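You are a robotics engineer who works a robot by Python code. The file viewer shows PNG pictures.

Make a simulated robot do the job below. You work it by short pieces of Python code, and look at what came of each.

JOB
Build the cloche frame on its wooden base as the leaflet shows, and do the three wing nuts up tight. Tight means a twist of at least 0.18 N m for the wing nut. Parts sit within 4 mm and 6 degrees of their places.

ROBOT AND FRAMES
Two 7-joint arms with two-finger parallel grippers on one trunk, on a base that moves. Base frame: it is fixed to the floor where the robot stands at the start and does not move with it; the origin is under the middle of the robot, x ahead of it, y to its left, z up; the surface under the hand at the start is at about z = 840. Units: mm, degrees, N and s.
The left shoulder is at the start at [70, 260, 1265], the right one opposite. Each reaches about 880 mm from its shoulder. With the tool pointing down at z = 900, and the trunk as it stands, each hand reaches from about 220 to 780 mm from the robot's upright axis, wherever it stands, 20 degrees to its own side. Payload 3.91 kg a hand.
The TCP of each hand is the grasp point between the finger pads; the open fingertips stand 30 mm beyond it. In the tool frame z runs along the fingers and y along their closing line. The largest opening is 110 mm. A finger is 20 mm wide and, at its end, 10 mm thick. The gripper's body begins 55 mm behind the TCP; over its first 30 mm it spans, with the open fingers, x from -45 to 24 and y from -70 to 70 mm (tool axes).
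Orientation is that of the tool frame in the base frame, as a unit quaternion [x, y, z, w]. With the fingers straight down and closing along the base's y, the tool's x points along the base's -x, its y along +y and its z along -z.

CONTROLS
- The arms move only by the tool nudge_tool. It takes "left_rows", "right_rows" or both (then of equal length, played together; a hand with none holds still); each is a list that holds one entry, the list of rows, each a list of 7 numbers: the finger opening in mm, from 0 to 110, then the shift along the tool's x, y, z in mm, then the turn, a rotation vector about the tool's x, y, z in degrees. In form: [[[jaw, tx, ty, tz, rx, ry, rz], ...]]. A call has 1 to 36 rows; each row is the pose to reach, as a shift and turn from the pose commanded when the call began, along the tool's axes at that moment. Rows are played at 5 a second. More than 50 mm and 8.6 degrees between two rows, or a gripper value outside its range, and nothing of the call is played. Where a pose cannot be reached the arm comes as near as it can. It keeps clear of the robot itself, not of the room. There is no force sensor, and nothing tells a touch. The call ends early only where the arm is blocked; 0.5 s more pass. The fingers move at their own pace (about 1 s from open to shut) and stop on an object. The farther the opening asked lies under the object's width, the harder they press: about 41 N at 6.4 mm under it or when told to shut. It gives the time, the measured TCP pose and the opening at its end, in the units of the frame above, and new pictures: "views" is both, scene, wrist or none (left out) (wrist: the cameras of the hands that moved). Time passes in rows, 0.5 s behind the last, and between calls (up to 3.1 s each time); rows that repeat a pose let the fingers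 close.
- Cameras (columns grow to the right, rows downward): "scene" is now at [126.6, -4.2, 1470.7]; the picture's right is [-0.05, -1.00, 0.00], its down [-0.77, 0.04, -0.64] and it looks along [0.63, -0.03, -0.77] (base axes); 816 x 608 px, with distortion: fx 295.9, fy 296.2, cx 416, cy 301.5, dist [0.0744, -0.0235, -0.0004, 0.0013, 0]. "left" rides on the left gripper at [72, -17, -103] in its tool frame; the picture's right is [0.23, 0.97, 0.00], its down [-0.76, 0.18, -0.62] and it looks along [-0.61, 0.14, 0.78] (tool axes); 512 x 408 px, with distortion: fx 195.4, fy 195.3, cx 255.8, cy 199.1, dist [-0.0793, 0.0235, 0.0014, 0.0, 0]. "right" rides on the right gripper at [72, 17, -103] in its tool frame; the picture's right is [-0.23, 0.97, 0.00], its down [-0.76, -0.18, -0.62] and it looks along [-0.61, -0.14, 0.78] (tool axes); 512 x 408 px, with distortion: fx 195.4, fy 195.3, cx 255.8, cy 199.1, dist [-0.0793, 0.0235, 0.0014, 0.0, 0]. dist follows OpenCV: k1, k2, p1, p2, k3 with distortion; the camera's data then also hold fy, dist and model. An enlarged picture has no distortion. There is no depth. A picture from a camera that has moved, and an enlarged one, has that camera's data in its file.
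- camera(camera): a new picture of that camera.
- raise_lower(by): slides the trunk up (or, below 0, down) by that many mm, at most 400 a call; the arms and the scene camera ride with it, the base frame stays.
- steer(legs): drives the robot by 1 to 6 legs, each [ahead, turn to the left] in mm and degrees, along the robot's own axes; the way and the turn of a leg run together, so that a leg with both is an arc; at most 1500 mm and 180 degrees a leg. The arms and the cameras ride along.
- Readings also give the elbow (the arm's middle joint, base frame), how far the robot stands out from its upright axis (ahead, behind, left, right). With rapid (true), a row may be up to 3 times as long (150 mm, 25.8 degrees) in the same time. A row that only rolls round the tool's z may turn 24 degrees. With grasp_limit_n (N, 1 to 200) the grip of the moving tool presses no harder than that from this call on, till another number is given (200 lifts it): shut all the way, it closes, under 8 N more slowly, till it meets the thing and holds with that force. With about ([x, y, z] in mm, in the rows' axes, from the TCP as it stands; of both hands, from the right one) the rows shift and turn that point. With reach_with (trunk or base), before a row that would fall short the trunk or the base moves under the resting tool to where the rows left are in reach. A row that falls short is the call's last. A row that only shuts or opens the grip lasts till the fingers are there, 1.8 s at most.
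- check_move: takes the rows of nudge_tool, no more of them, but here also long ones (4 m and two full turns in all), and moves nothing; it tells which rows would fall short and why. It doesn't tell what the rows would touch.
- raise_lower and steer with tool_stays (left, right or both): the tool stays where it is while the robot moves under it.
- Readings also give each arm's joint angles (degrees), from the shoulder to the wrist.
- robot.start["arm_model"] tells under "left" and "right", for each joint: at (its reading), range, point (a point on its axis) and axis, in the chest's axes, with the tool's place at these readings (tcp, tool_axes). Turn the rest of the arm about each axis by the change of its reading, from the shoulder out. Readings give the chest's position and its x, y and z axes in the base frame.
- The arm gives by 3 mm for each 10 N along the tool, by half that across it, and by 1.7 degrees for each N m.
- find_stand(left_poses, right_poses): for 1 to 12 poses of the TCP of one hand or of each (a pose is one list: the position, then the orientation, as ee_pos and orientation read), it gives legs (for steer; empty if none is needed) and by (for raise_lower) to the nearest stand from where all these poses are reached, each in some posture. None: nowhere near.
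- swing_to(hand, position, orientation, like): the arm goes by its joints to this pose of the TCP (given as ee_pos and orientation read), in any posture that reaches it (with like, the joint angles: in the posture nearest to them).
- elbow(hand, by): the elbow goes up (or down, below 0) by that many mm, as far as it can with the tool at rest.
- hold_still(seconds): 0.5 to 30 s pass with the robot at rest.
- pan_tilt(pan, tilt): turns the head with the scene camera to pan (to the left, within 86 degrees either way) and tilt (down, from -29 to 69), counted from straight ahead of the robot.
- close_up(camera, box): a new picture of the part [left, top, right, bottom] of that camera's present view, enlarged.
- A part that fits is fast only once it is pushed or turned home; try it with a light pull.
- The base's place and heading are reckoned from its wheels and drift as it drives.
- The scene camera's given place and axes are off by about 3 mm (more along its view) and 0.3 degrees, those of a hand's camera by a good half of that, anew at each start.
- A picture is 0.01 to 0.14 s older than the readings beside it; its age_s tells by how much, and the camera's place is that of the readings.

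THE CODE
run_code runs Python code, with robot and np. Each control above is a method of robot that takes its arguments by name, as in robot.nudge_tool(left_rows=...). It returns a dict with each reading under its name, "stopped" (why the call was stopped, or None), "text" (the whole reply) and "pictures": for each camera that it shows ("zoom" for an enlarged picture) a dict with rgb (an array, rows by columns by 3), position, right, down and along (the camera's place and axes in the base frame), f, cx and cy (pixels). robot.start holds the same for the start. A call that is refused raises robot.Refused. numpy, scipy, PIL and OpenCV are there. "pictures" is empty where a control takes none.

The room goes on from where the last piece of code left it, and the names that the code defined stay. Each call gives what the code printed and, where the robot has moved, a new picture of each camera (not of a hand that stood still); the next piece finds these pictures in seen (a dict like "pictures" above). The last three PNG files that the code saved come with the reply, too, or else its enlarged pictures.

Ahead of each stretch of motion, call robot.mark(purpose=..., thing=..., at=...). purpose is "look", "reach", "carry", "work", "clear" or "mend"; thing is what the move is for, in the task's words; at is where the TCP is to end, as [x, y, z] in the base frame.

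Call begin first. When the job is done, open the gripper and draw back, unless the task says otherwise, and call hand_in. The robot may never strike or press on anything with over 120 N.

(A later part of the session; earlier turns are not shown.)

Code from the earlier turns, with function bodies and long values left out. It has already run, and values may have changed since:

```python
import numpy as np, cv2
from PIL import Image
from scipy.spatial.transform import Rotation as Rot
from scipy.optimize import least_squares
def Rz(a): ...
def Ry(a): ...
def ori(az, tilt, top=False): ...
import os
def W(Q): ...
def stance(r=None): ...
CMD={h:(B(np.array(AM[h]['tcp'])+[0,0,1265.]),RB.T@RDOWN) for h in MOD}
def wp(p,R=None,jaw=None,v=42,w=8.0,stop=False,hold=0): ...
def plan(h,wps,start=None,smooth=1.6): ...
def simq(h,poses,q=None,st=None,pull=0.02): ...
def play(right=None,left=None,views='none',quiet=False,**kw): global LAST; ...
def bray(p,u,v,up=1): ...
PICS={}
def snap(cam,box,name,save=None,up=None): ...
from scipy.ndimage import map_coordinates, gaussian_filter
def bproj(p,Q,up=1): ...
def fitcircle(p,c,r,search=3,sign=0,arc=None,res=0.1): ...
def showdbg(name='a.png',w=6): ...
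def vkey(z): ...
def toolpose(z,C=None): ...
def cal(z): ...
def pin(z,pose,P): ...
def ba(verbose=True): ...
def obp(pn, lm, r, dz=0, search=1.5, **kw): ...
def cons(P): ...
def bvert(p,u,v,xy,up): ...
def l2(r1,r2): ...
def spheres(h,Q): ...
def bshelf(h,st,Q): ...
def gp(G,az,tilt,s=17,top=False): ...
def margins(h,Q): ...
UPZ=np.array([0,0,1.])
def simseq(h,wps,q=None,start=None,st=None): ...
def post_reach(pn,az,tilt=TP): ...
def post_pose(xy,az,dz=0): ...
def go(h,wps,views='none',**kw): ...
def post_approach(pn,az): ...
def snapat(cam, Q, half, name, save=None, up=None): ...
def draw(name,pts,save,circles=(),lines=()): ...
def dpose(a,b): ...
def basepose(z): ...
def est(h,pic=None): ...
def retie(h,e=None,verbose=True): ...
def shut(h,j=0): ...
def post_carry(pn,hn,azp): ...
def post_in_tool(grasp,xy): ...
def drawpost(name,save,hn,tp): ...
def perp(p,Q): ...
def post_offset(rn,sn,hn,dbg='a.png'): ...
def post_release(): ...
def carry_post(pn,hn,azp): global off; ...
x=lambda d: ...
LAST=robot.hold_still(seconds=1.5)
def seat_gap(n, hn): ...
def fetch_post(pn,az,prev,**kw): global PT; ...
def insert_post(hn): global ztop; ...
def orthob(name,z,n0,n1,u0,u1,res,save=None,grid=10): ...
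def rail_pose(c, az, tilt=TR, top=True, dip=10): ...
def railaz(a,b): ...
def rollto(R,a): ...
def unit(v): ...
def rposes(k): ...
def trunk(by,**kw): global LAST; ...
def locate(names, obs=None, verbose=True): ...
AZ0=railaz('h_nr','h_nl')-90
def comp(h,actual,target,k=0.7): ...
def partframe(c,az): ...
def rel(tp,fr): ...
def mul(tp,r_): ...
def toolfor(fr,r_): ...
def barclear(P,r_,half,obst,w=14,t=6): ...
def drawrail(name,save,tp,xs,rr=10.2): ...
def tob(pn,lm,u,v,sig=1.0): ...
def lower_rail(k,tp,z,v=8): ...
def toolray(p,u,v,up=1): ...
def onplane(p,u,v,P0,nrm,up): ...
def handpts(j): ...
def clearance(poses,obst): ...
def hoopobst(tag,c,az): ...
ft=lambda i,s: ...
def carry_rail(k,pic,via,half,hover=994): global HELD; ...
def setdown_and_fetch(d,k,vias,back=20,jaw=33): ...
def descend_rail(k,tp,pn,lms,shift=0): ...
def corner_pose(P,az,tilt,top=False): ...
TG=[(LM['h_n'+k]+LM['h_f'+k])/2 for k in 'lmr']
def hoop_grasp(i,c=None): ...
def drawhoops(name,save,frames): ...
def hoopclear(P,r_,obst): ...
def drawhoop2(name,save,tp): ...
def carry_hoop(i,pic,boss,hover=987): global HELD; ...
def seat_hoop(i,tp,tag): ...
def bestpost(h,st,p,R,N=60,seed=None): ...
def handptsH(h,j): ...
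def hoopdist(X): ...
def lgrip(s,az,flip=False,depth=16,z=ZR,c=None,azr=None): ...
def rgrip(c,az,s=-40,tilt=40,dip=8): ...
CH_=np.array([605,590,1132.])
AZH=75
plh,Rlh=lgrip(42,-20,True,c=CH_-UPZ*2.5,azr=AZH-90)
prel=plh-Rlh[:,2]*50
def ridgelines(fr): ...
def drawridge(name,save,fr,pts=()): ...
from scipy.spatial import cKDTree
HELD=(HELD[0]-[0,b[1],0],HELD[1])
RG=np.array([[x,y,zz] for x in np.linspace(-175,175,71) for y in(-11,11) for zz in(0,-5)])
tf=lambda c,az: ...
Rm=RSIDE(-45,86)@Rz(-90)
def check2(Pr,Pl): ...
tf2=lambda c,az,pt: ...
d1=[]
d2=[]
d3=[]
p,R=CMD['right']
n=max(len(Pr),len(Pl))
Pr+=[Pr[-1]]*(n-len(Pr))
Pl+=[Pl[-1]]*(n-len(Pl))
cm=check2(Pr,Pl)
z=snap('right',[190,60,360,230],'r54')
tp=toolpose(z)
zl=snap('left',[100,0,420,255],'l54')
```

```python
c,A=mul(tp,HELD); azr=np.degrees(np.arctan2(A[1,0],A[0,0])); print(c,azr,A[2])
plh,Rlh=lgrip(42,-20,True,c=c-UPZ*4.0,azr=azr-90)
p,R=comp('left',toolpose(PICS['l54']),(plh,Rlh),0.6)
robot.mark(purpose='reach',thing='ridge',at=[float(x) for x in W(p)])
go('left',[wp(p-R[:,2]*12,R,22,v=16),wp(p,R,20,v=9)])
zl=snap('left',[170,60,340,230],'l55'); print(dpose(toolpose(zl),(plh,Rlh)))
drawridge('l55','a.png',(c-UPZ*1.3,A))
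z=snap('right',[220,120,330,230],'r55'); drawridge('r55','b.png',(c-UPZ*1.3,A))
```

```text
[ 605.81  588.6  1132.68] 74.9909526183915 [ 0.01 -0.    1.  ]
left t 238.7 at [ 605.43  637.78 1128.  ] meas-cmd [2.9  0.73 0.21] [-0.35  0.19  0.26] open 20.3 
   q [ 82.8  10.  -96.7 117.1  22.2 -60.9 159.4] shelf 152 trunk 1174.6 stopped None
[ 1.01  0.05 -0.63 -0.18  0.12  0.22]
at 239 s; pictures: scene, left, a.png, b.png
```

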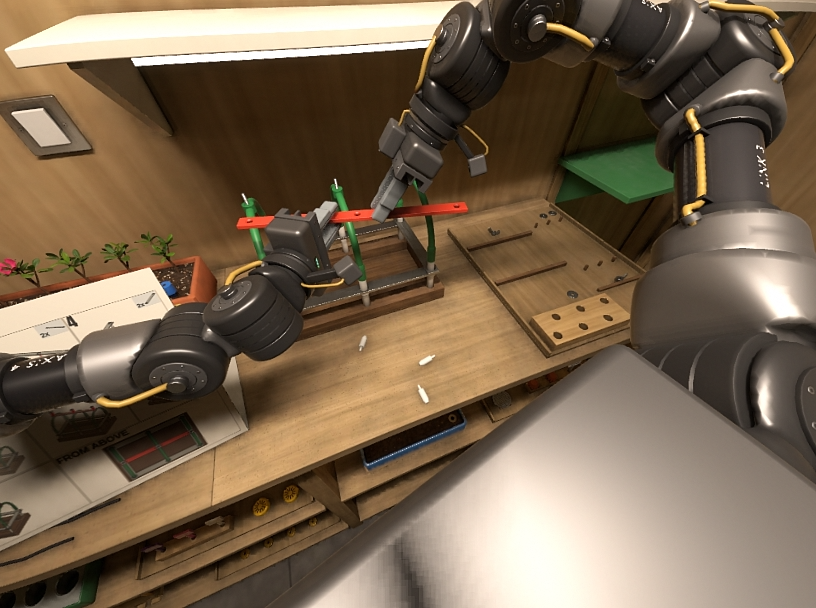

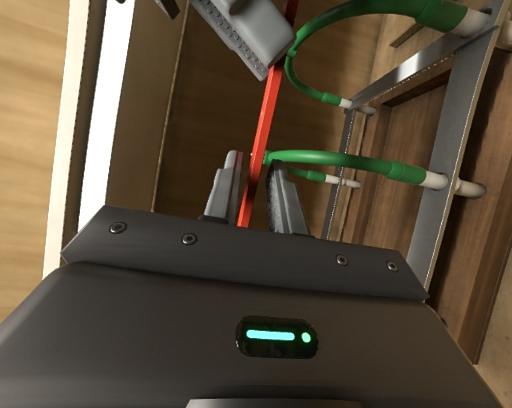

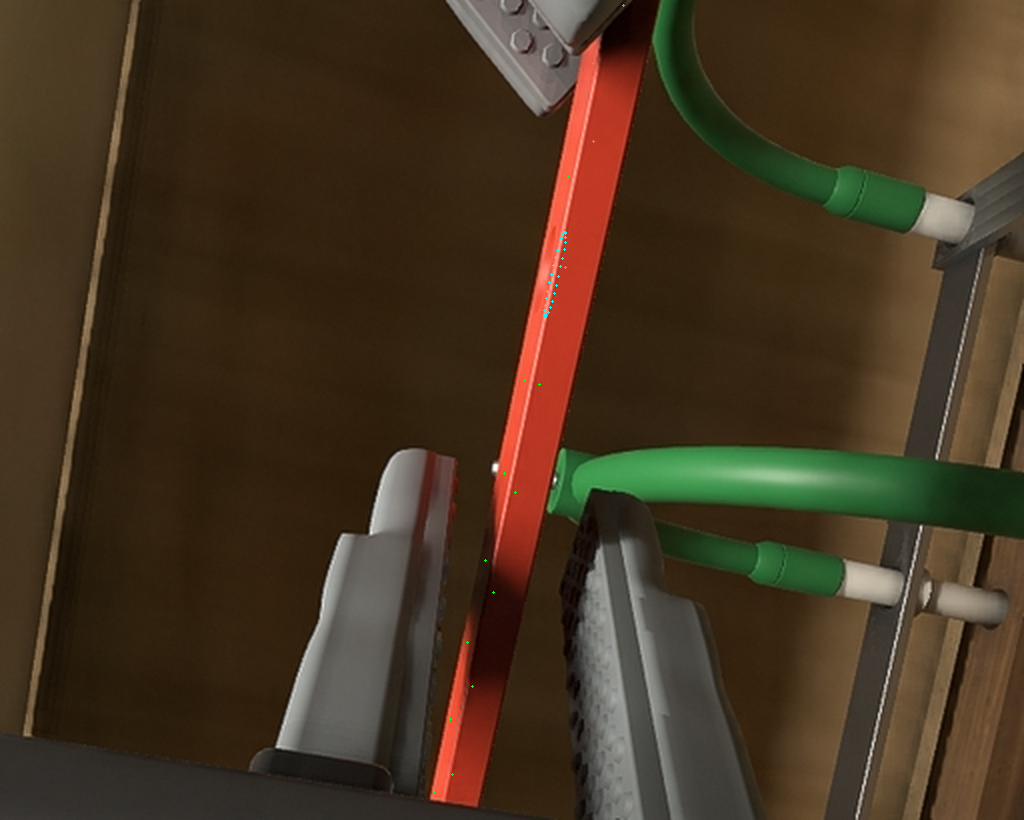

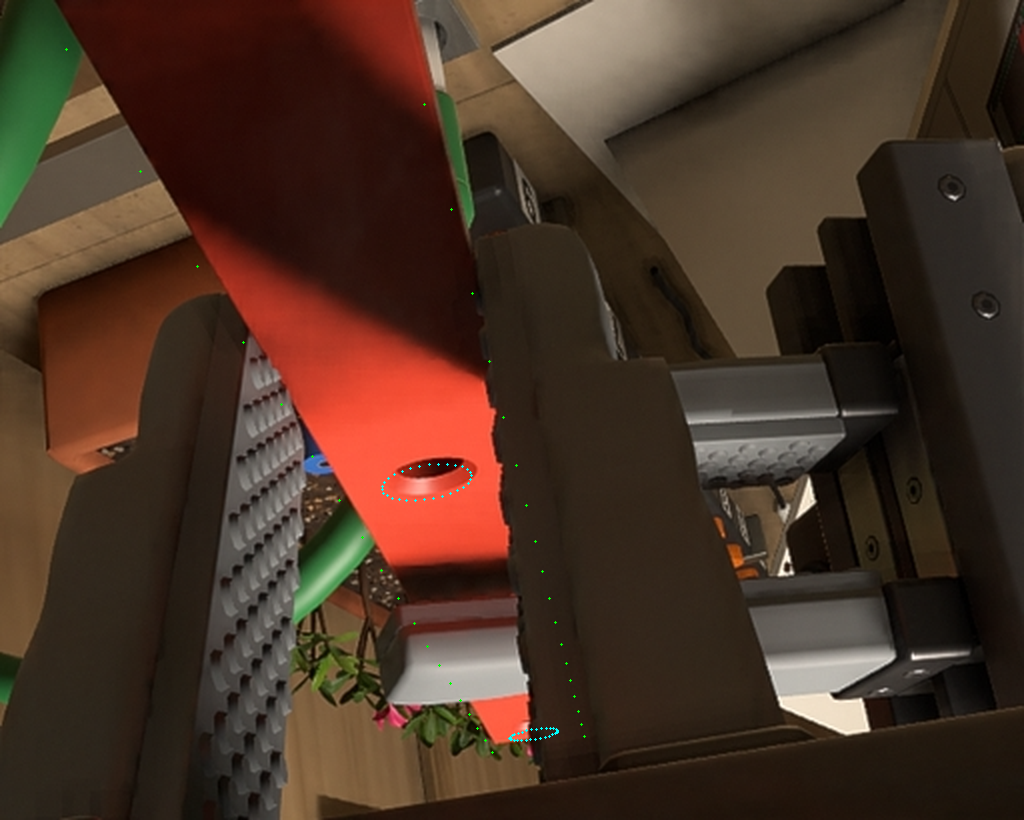

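```python
robot.mark(purpose='carry',thing='ridge',at=[float(x) for x in W(CMD['left'][0])])
play(left=shut('left'))
assert 1.0<LAST['left_opening']<6
play(right=shut('right',36))
zl=snap('left',[170,60,340,230],'l56'); z=snap('right',[220,120,330,230],'r56')
fr=(c-UPZ*1.5,A)
drawridge('l56','a.png',fr); drawridge('r56','b.png',fr)
snapat('scene',c,135,'s56'); drawridge('s56','c.png',fr)
```

```text
left t 239.7 at [ 605.43  637.78 1128.5 ] meas-cmd [2.9  0.73 0.71] [-0.42  0.14  0.08] open 4.9 
   q [ 82.7  10.1 -96.7 117.1  22.4 -60.6 159.3] shelf 152 trunk 1174.6 stopped None
right t 240.2 at [ 593.27  543.01 1153.2 ] meas-cmd [ 0.18 -2.32  0.07] [ 0.26 -0.24 -0.09] open 35.7 
   q [118.7  53.8 -88.2 116.8 -67.8  24.2 101.3] shelf 46 trunk 1174.6 stopped None
at 240 s; pictures: scene, right, left, a.png, b.png, c.png
```

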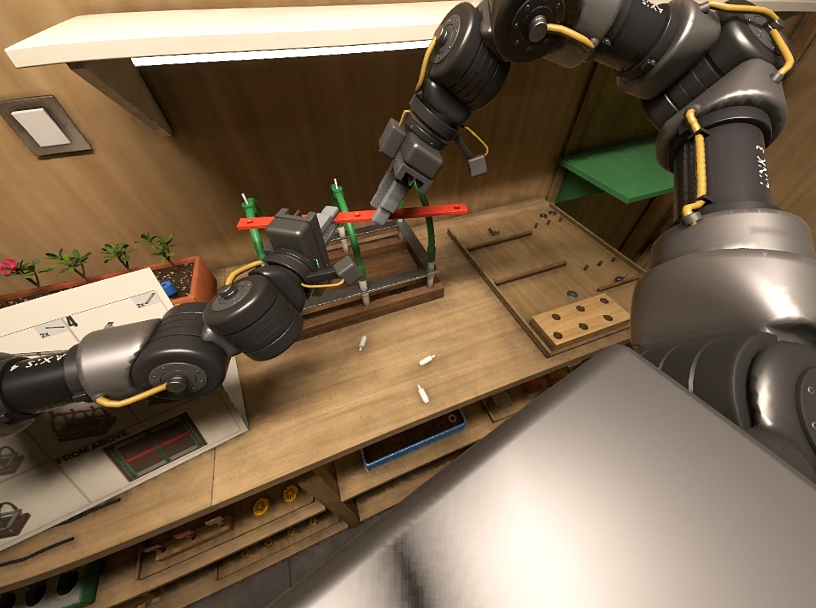

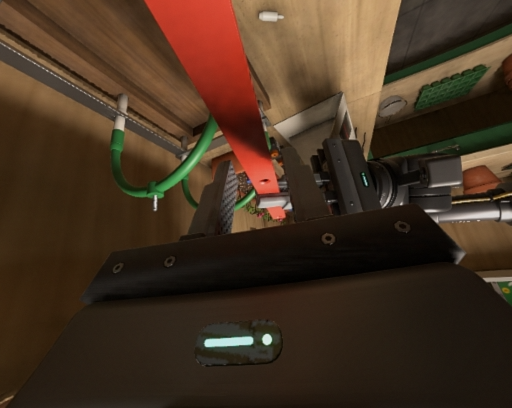

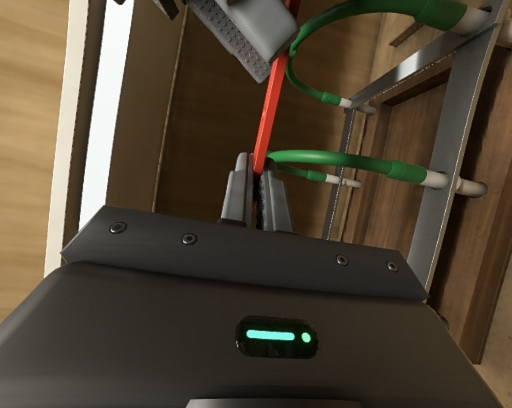

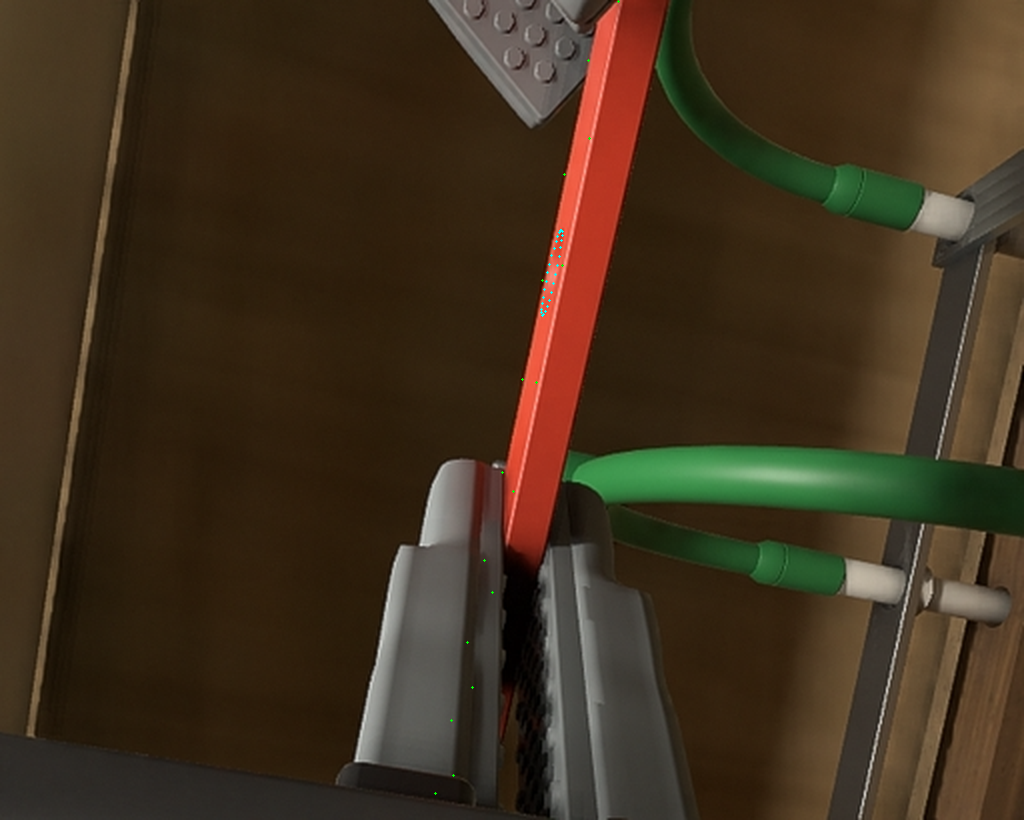

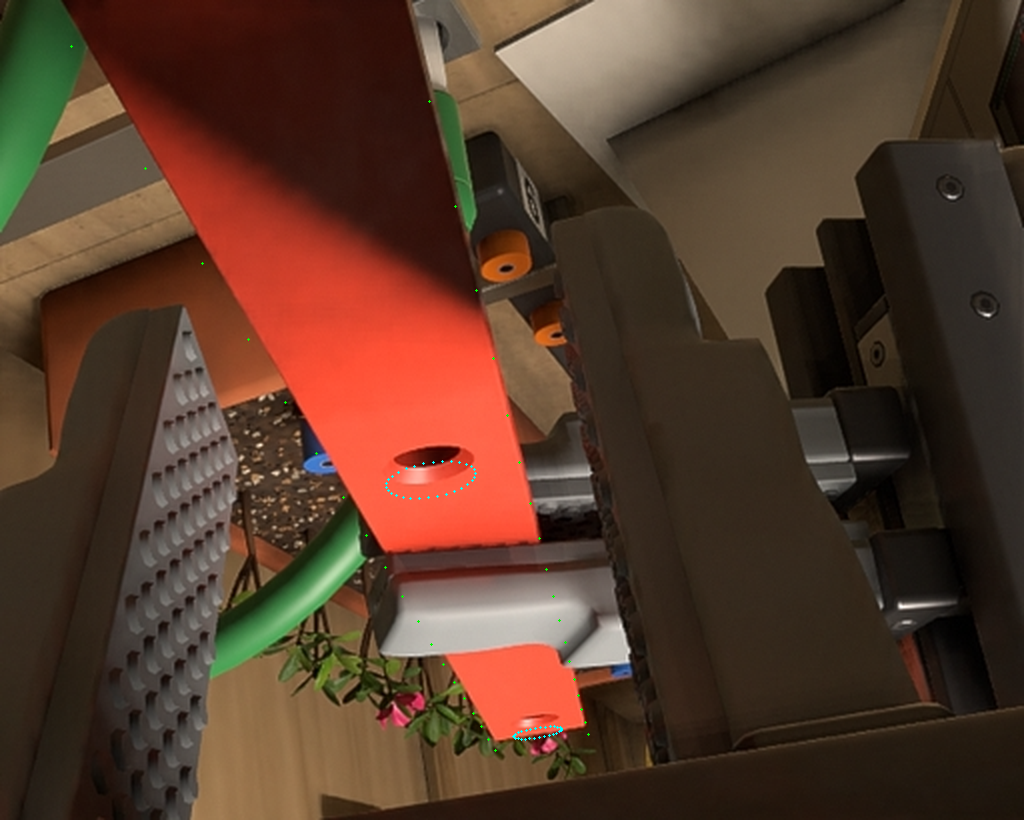

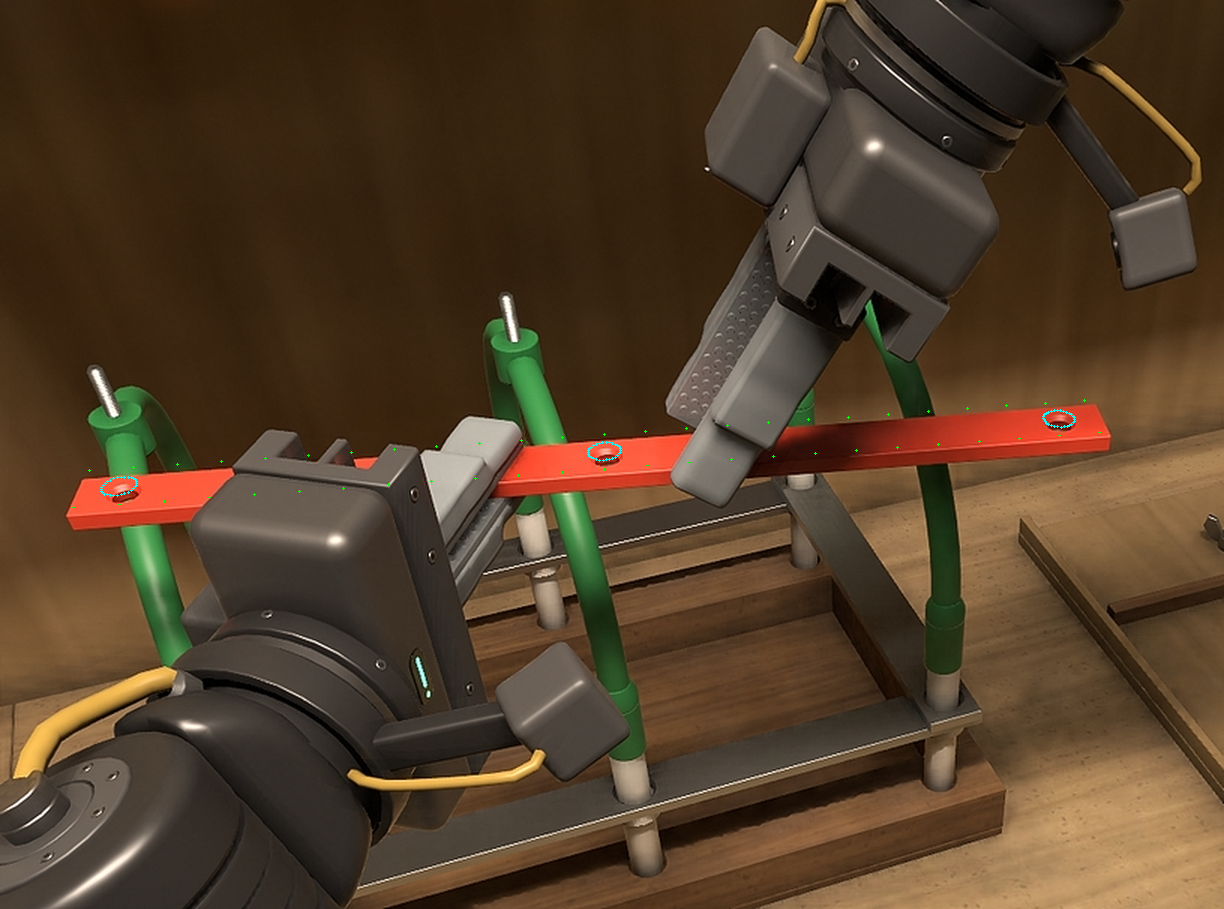

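```python
def holeobs(fr,tag,xs=(-160,0,160),dz=0,search=3):
    out=[]
    for x in xs:
        q=fr[0]+fr[1]@[x,0,dz]; nm='%s_%d'%(tag,x); snapat('scene',q,14,nm); p=cal(nm)
        c_,rr,s=fitcircle(p,q,5.5,search); out.append((nm,x,bproj(p,c_)[0])); print(x,(c_-q).round(2),round(rr,2),round(s,2))
    return out
HO=holeobs(fr,'s56'); showdbg('a.png',3)
def edgefit(name,a,b,up,w=10,n=25):
    # strongest red edge near the line a-b (pixels of the saved picture)
    im=PICS[name]['rgb'].astype(float); red=(im[...,0]-im[...,1])/(im.sum(2)+40); red=gaussian_filter(red,0.8)
    a=np.array(a,float)/up; b=np.array(b,float)/up; d=(b-a)/np.linalg.norm(b-a); nn=np.array([-d[1],d[0]]); out=[]
    for t in np.linspace(0,1,n):
        s=np.arange(-w/up,w/up,0.1); X=a+(b-a)*t+s[:,None]*nn; g=np.abs(np.gradient(map_coordinates(red,[X[:,1],X[:,0]],order=3))); out.append(X[g.argmax()])
    return np.array(out)
ED=[('r56',edgefit('r56',(68,10),(375,535),2),(11,0)),('r56',edgefit('r56',(414,10),(537,530),2),(-11,0)),('l56',edgefit('l56',(660,40),(580,420),2),(11,-5)),('l56',edgefit('l56',(578,130),(512,440),2),(-11,0))]
PO=[('r56',0,np.array([429,464])/2-.25),('r56',160,np.array([536,720])/2-.25)]
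def fitridge(fr,HO,ED=(),PO=(),prior=(3,3,3,1,1,1)):
    def f(x): return fr[0]+x[:3],Rot.from_rotvec(np.radians(x[3:])).as_matrix()@fr[1]
    cams={n:cal(n) for n in [h[0] for h in list(HO)+list(PO)+list(ED)]}
    def res(x):
        c,A=f(x); r=[]
        for nm,s,uv in list(HO)+list(PO):
            o,d=bray(cams[nm],*uv); r+=list(np.cross(c+A@[s,0,0]-o,d)/0.4)
        for nm,pts,(y,zz) in ED:
            for uv in pts[::4]:
                o,d=bray(cams[nm],*uv); nn=np.cross(d,A[:,0]); nn/=np.linalg.norm(nn); r.append((c+A@[0,y*SGN,zz]-o)@nn/0.8)
        return np.r_[r,x/prior]
    s=least_squares(res,np.zeros(6),loss='soft_l1'); print(s.x.round(2),'res',res(s.x).round(1)); return f(s.x)
print(fr[1][:,1])
SGN=1
ED=[(n,p,(-y if n=='r56' else y,zz)) for n,p,(y,zz) in ED]
fr2=fitridge(fr,HO,ED,PO)
tpl=toolpose(PICS['l56']); HL=rel(tpl,fr2); print(HL[0],HL[1].round(4), HL[0]+HL[1]@[42,0,-2.5])
drawridge('l56','b.png',fr2); drawridge('r56','c.png',fr2)
```

```text
-160 [-2.79  0.93  0.  ] 5.6 0.6
0 [2.47 1.17 0.  ] 4.97 0.41
160 [1.06 1.44 0.  ] 5.56 0.35
[-0.97  0.26 -0.  ]
[-0.25  0.88 -0.48 -0.38 -1.71 -0.16] res [-0.9  1.4 -2.5  0.2 -4.5  1.6  0.9 -1.7  1.1 -4.3  1.2 -1.  -6.5  2.1  0.3  0.3  0.3  0.3  0.1  0.3  0.2 -0.  -0.8 -0.2 -0.6 -0.7 -0.2  0.3  0.5 -0.1  0.
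  0.   0.2  0.2  0.3  0.4 -0.7 -0.6 -0.6 -0.6 -0.5 -0.4 -0.4 -0.1  0.3 -0.2 -0.4 -1.7 -0.2]
[39.84 -3.2  28.34] [[-0.94  0.34  0.01]
 [-0.    0.03 -1.  ]
 [-0.34 -0.94 -0.03]] [ 0.24 -0.82 14.31]
at 240 s; pictures: a.png, b.png, c.png
```

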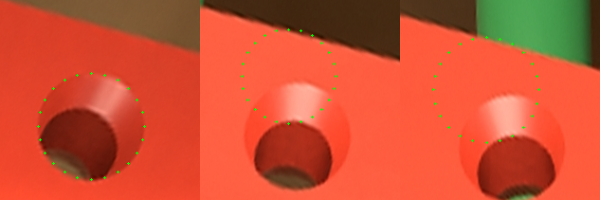

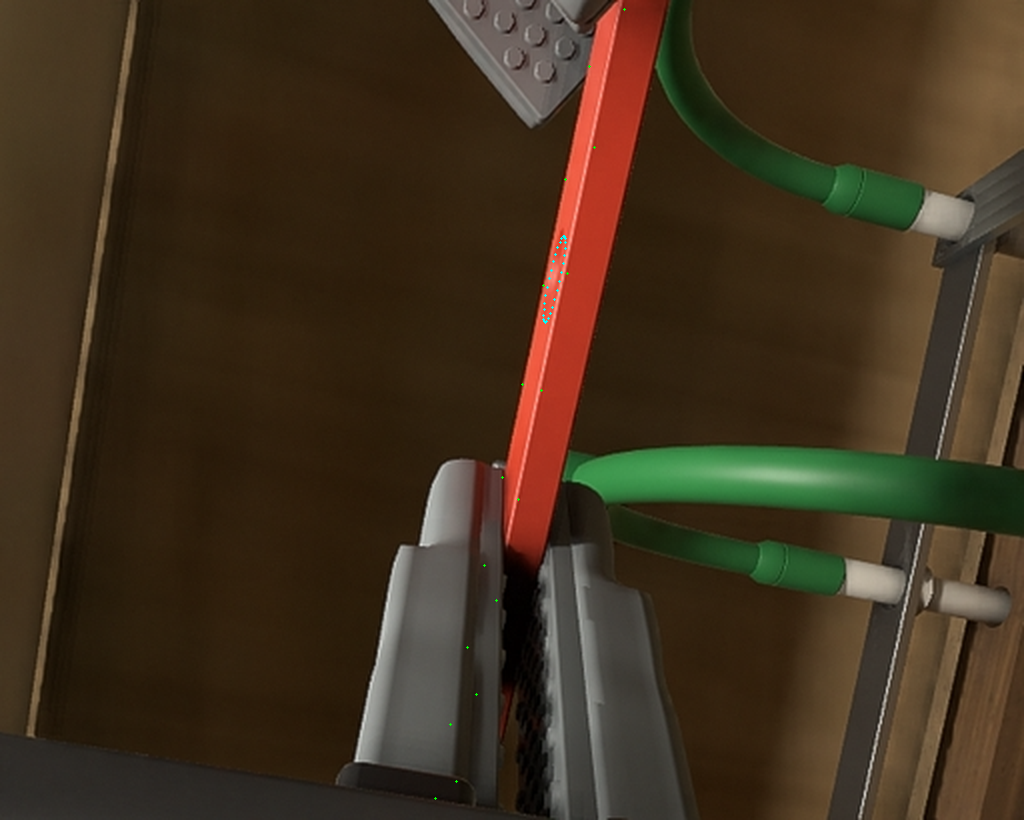

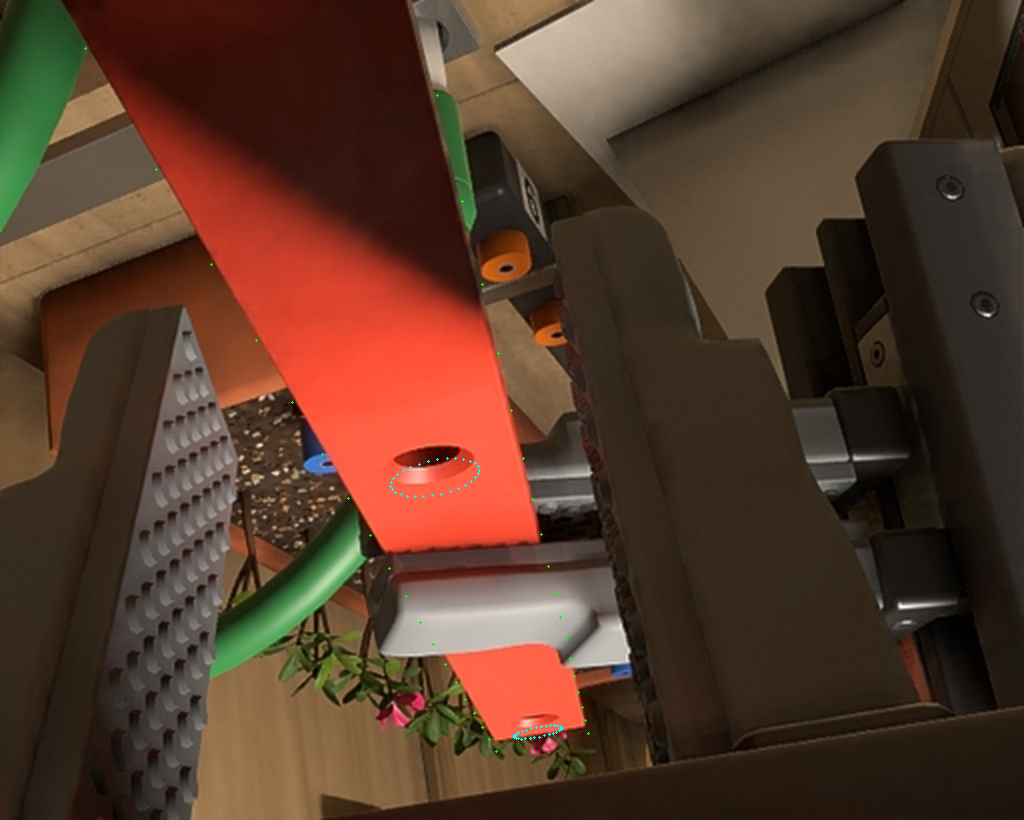

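```python
HO=[]
for x,d in((-160,(-2.8,0.9)),(0,(-3.8,0.3)),(160,(-4.95,-1.26))):
    nm='s56_%d'%x; p=cal(nm); q=fr[0]+fr[1]@[x,0,0]; c_,rr,s=fitcircle(p,q+[*d,0],5.5,0.4); HO.append((nm,x,bproj(p,c_)[0])); print((c_-q).round(2),rr)
showdbg('a.png',3)
fr2=fitridge(fr,HO,ED,PO)
HL=rel(tpl,fr2); print(fr2[0],fr2[1][2],HL[0],HL[1].round(4), HL[0]+HL[1]@[42,0,-2.5])
drawridge('l56','b.png',fr2); drawridge('r56','c.png',fr2)
```

```text
[-2.79  0.93  0.  ] 5.598405395328333
[-3.85  0.27  0.  ] 5.58743144471281
[-5.11 -1.26  0.  ] 5.556812981260787
[-0.63 -0.39 -1.07 -0.73 -0.91 -0.12] res [ 1.8  2.8  0.2  0.4  1.9  0.1 -0.1  0.7 -0.  -1.8  0.3 -0.7 -1.   0.3  0.1  0.4  0.4  0.3  0.   0.2 -0.  -0.4 -0.8 -0.2 -0.6 -0.7 -0.3  0.2  0.4 -0.3 -0.3
 -0.4 -0.3 -0.4 -0.3 -0.4 -1.4 -1.4 -1.5 -1.5 -1.5 -1.5 -1.6 -0.2 -0.1 -0.4 -0.7 -0.9 -0.1]
[ 605.18  588.21 1130.12] [-0.   -0.02  1.  ] [41.09 -2.62 28.75] [[-0.94  0.34  0.  ]
 [ 0.01  0.02 -1.  ]
 [-0.34 -0.94 -0.02]] [ 1.54  0.15 14.68]
at 240 s; pictures: a.png, b.png, c.png
```

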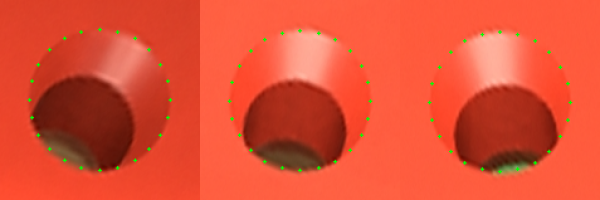

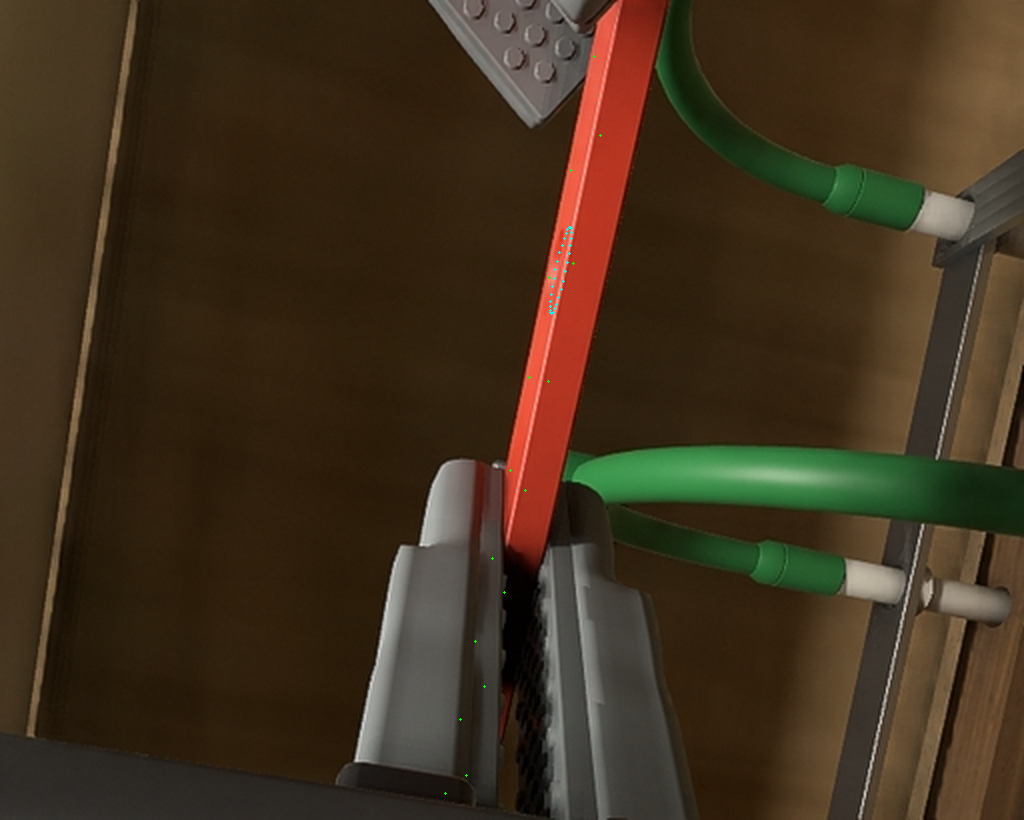

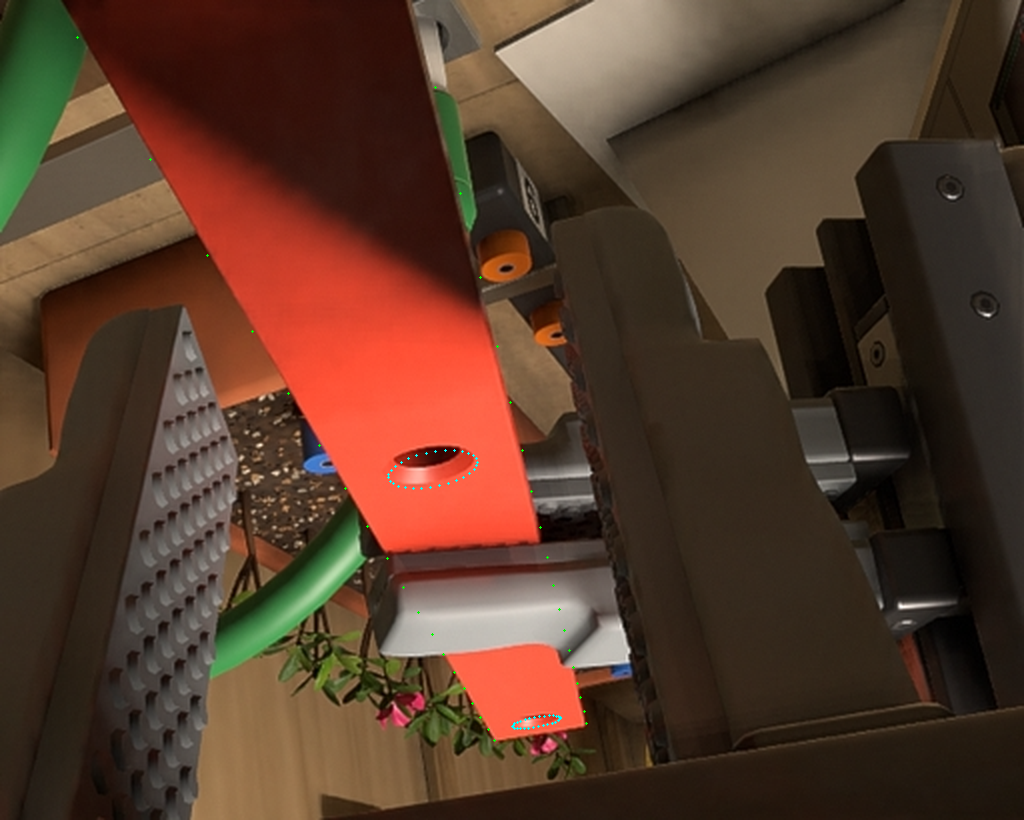

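```python
WS={1:np.array([502.7,115.5,849]),2:np.array([811,-46,849.]),3:np.array([814,-82.6,849])}
def scan(h,P,tilt,azs,zts,seeds,st0=None):
    st0=st0 or stance()
    for zt in zts:
        row=[]
        for az in azs:
            p,R=corner_pose(P,az,tilt); b=max((bestpost(h,st0[:3]+(zt,),p,R,N=8,seed=s) for s in seeds),key=lambda b:b[0]); row.append('%5.0f'%b[0])
        print('  z%d'%zt,''.join(row))
SR=[[110,60,-100,90,-55,0,100],[70,80,-80,110,-30,-30,110],[100,80,-90,40,-50,20,50]]
azs=(-45,-30,-15,0,15,30,45); print('az    ',''.join('%5d'%a for a in azs))
for k in WS: print('washer',k); scan('right',WS[k],47,azs,(950,1020,1090,1177),SR)
for i in range(3): print('stud',i); scan('right',np.r_[TG[i][:2],1123],47,azs,(950,1020,1090,1177,1300,1400),SR)
```

```text
az       -45  -30  -15    0   15   30   45
washer 1
  z950   -29    7   11   18   25   27   29
  z1020   -24    6   10   17   25   28   32
  z1090    -8    8   13   19   26   28   34
  z1177     1   15   19   25   32   38   40
washer 2
  z950    20   20   10    7  -47  -77 -106
  z1020    25   26   16    0  -47  -88 -113
  z1090    25   27   19    0  -42 -101 -132
  z1177    18   20   10  -20  -84 -126 -190
washer 3
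  z950    10    8    6  -46  -84  -95 -134
  z1020    11    5    7  -29  -89 -114 -136
  z1090    10    4    1  -28  -83 -113 -160
  z1177     0   -6  -15  -48 -104 -191 -177
stud 0
  z950   -42  -69   -5    6   10   14   -7
  z1020   -80   -8    2    5   10   15   -6
  z1090   -24  -29  -17    3   10   16   -5
  z1177   -43 -163  -53   -7    9   17   -5
  z1300   -32   -4    5   10    9    1  -22
  z1400    -8    8   14   22   18  -12  -28
stud 1
  z950  -100   -0    4    8   11   14   -9
  z1020   -60  -36   -4    7   12   16   -7
  z1090  -112  -72  -32    3   13   17   -7
  z1177  -147  -82  -55   -6   13   17   -5
  z1300   -71  -30    2  -11   16    7   -6
  z1400   -24    4   12    3    6   -1  -17
stud 2
  z950   -23    2    5    8   10   12  -10
  z1020   -61  -16    5    8   11   14   -9
  z1090   -90  -42   -0    9   13   17  -11
  z1177  -103  -51  -16   11   16   15  -11
  z1300  -138  -79  -23   13   24   14  -12
  z1400    -6  -85   18   20   24   12  -13
at 240 s; pictures: none, as the robot has not moved
```

```python
# ridge parallel to the pads across its width
ex=HL[1][:,0].copy(); ey=np.cross([0,-1,0],ex); ey/=np.linalg.norm(ey); ez=np.cross(ex,ey); HL=(HL[0]+[-0.5,-0.3,0],np.c_[ex,ey,ez]); print(HL)
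RAZF=AZ0+90
def ltool(z,d=(0,0,0)): return toolfor(partframe(np.r_[TG[1][:2],z]+d,RAZF),HL)
p,R=CMD['left']; p2,R2=ltool(1132.5); p2=p2-dpose(tpl,CMD['left'])[:3]*0.5
Pl=[(p,R,0)]*2+plan('left',[wp(p+(p2-p)*0.75+UPZ*8,R2,v=30,w=5),wp(p2,R2,v=16)],smooth=2.2)
WAZ={1:20,2:-25,3:-30}; WT=47
def wgrasp(k,c=None,dz=0): return corner_pose((WS[k] if c is None else c)+UPZ*dz,WAZ[k],WT)
pw,Rw=wgrasp(1,dz=28); pw=pw-Rz(WAZ[1])[:,0]*8
p,R=CMD['right']
Pr=plan('right',[wp(p-R[:,2]*18+UPZ*22,v=22),wp(p+[-5,-110,40],ori(62,44),v=40),wp([540,230,1060],ori(35,50),34),wp(pw+[0,4,40],Rw,34),wp(pw,Rw,34,v=22)],smooth=2.0)
n=max(len(Pr),len(Pl)); Pr+=[Pr[-1]]*(n-len(Pr)); Pl+=[Pl[-1]]*(n-len(Pl))
for h,P in(('right',Pr),('left',Pl)):
    Q,E,S=simq(h,P); print(h,len(P),E.max().round(1),margins(h,Q).round(),S.min().round(),min(hoopdist(handptsH(h,j)@R.T+p).min() for p,R,j in P).round(),Q[-1].round())
d1=[];d2=[]
for (p,R,j),(pl_,Rl_,jl) in zip(Pr,Pl):
    c,A=mul((pl_,Rl_),HL); X=RG@A.T+c; d1.append(hoopdist(X).min()); d2.append(cKDTree(handptsH('right',j)@R.T+p).query(X)[0].min())
print(np.round(d1),np.round(d2)); X=handptsH('right',34)@Rw.T+pw; print(X[(X-pw)@Rw[:,2]<-54][:,2].min())
cm=check2(Pr,Pl)
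```

```text
(array([40.59, -2.92, 28.75]), array([[-0.94,  0.34, -0.01],
       [ 0.01,  0.  , -1.  ],
       [-0.34, -0.94, -0.  ]]))
right 18 0.0 [45. 22. 35. 18. 14. 87. 70.] 38.0 91.0 [ 115.  125. -112.  110.  -51.    6.   65.]
left 18 0.0 [88. 22. 52. 27. 63. 54. 14.] 92.0 25.0 [ 69.  -1. -75.  89.  16. -53. 143.]
[55. 55. 52. 47. 40. 36. 21. 10.  8.  9.  9.  9.  9.  9.  9.  9.  9.  9.] [  6.  14.  26.  29.  29.  59. 101. 143. 183. 220. 253. 287. 325. 364. 398. 417. 424. 427.]
898.0387352899953
every row is in reach
at 240 s; pictures: scene
```

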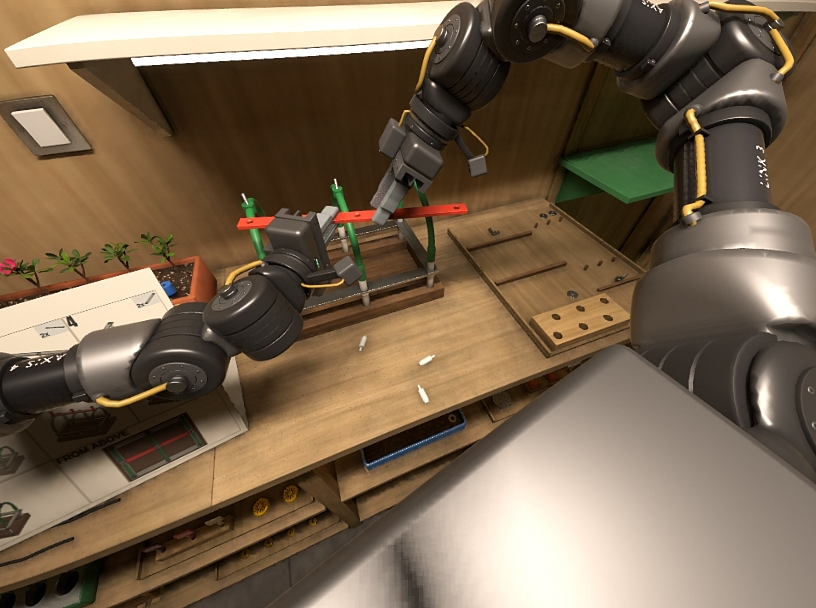

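```python
robot.mark(purpose='carry',thing='ridge',at=[float(x) for x in W(p2-UPZ*26)])
play(right=Pr,left=Pl)
zl=snap('left',[170,0,340,190],'l57'); tpl=toolpose(zl); fr=mul(tpl,HL); print(dpose(tpl,CMD['left']),dpose(fr,partframe(np.r_[TG[1][:2],1132.5],RAZF)))
TIPS=[np.r_[c[:2],1121.2] for c in TG]
drawridge('l57','a.png',fr,TIPS)
snapat('scene',fr[0],110,'s57'); drawridge('s57','b.png',fr,TIPS)
```

```text
right t 244.2 at [480.14 107.61 904.7 ] meas-cmd [-0.84  0.02 -0.07] [0.19 0.04 0.11] open 33.7 
   q [ 119.3  126.5 -112.6  109.4  -54.8    5.5   63.2] shelf 364 trunk 1177.3 stopped None
left t 244.2 at [ 742.48  640.79 1129.8 ] meas-cmd [ 0.48  1.65 -0.12] [0.08 0.01 0.22] open 4.8 
   q [ 72.1   0.5 -79.1  89.   15.7 -53.8 148.2] shelf 96 trunk 1177.3 stopped None
[-0.14  2.52 -0.47  0.11  0.01  0.21] [-1.21  1.9  -0.53  0.11  0.01  0.21]
at 244 s; pictures: scene, right, left, a.png, b.png
```

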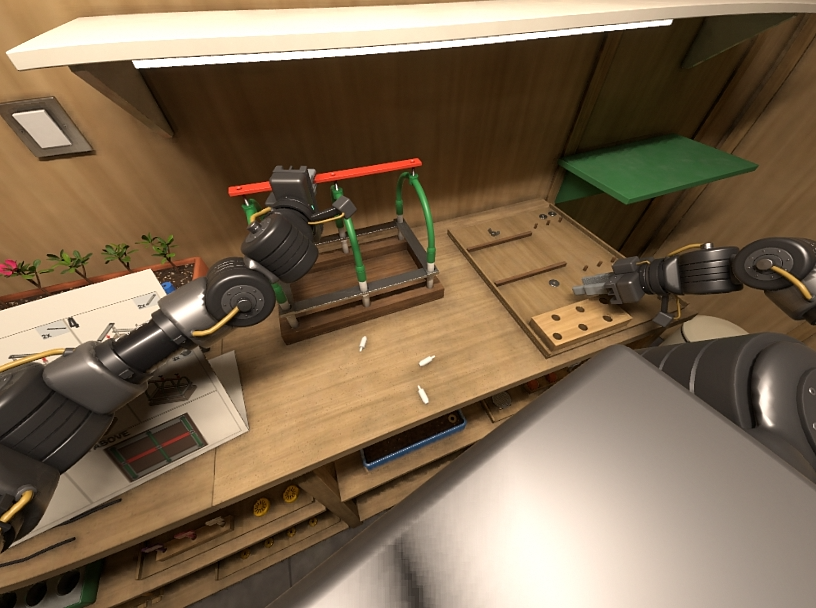

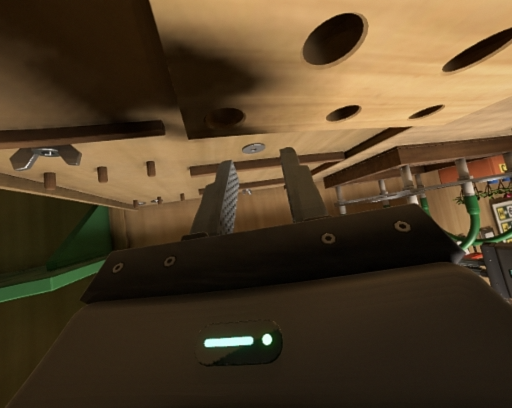

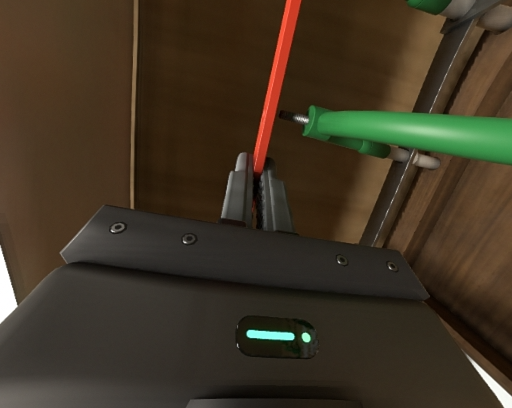

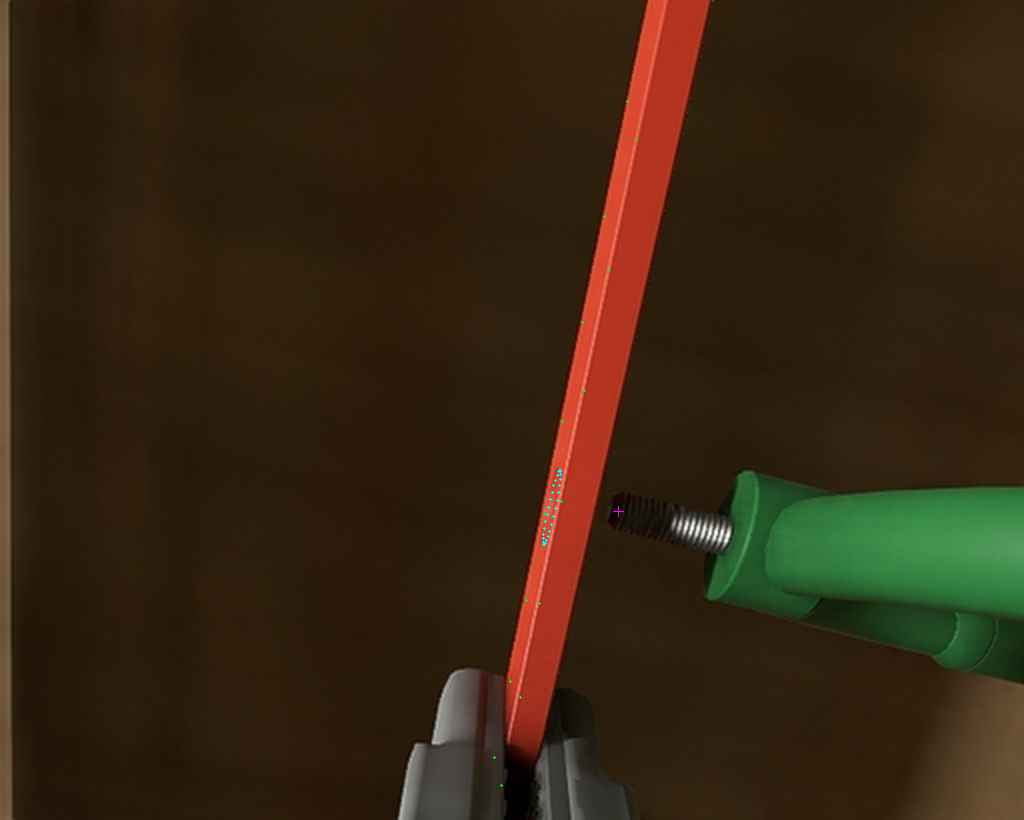

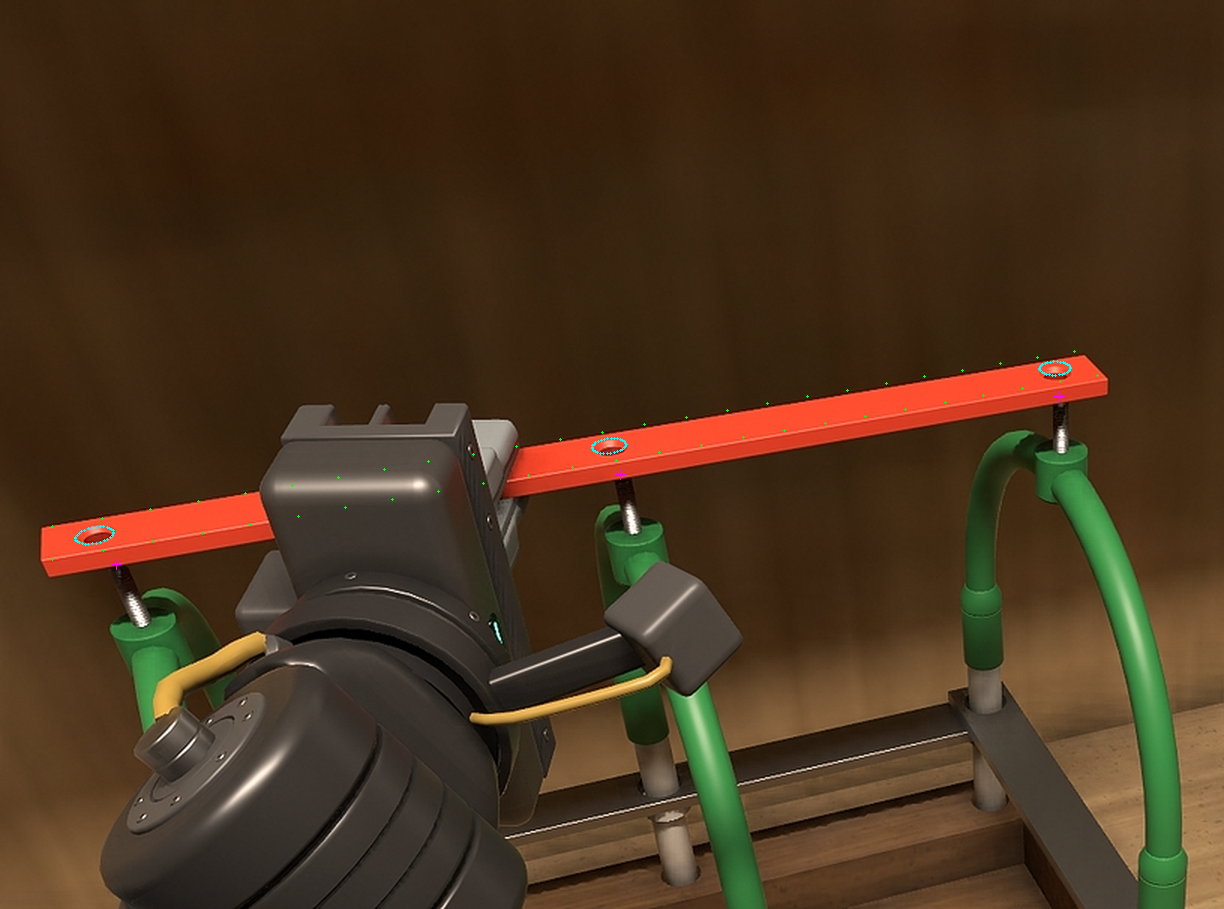

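```python
def ridge_vs_studs(tag,fr):
    out=[];ims=[]
    for i,x in enumerate((160,0,-160)):
        q=fr[0]+fr[1]@[x,0,0]; nm='%s_%d'%(tag,i); snapat('scene',(q+np.r_[TG[i][:2],1100.8])/2,20,nm,up=1); p=cal(nm)
        c_,rr,s=fitcircle(p,q+[-1,0,0],5.55,1.6); 
        b_,rb,sb=fitcircle(p,np.r_[TG[i][:2],1100.8],9.8,1.2)
        print(i,'z',q[2].round(2),'hole-pred',(c_-q).round(2),round(rr,2),'boss-TG',(b_[:2]-TG[i][:2]).round(2),round(rb,2),'hole-boss',(c_-b_)[:2].round(2))
        draw(nm,[TIPS[i]],'t.png',[(c_,5.55),(np.r_[TG[i][:2],1100.8],9.8)]); ims.append(np.array(Image.open('t.png'))[:,208:608]); out.append((c_,b_))
    os.remove('t.png'); Image.fromarray(np.hstack(ims)).save('b.png'); showdbg('a.png'); return out
o=ridge_vs_studs('s57',fr)
zl=snapat('left',np.r_[TG[1][:2],1118],36,'l57z'); drawridge('l57z','c.png',fr,TIPS)
```

```text
0 z 1132.27 hole-pred [ 0.57 -0.62  0.  ] 5.64 boss-TG [-0.56 -0.14] 10.08 hole-boss [-0.59  1.42]
1 z 1131.97 hole-pred [-1.77 -0.33  0.  ] 5.61 boss-TG [-0.56 -0.5 ] 10.07 hole-boss [-2.41  2.07]
2 z 1131.68 hole-pred [ 1.17 -0.88  0.  ] 5.52 boss-TG [-0.32 -0.44] 10.09 hole-boss [0.92 1.47]
at 244 s; pictures: b.png, a.png, c.png
```

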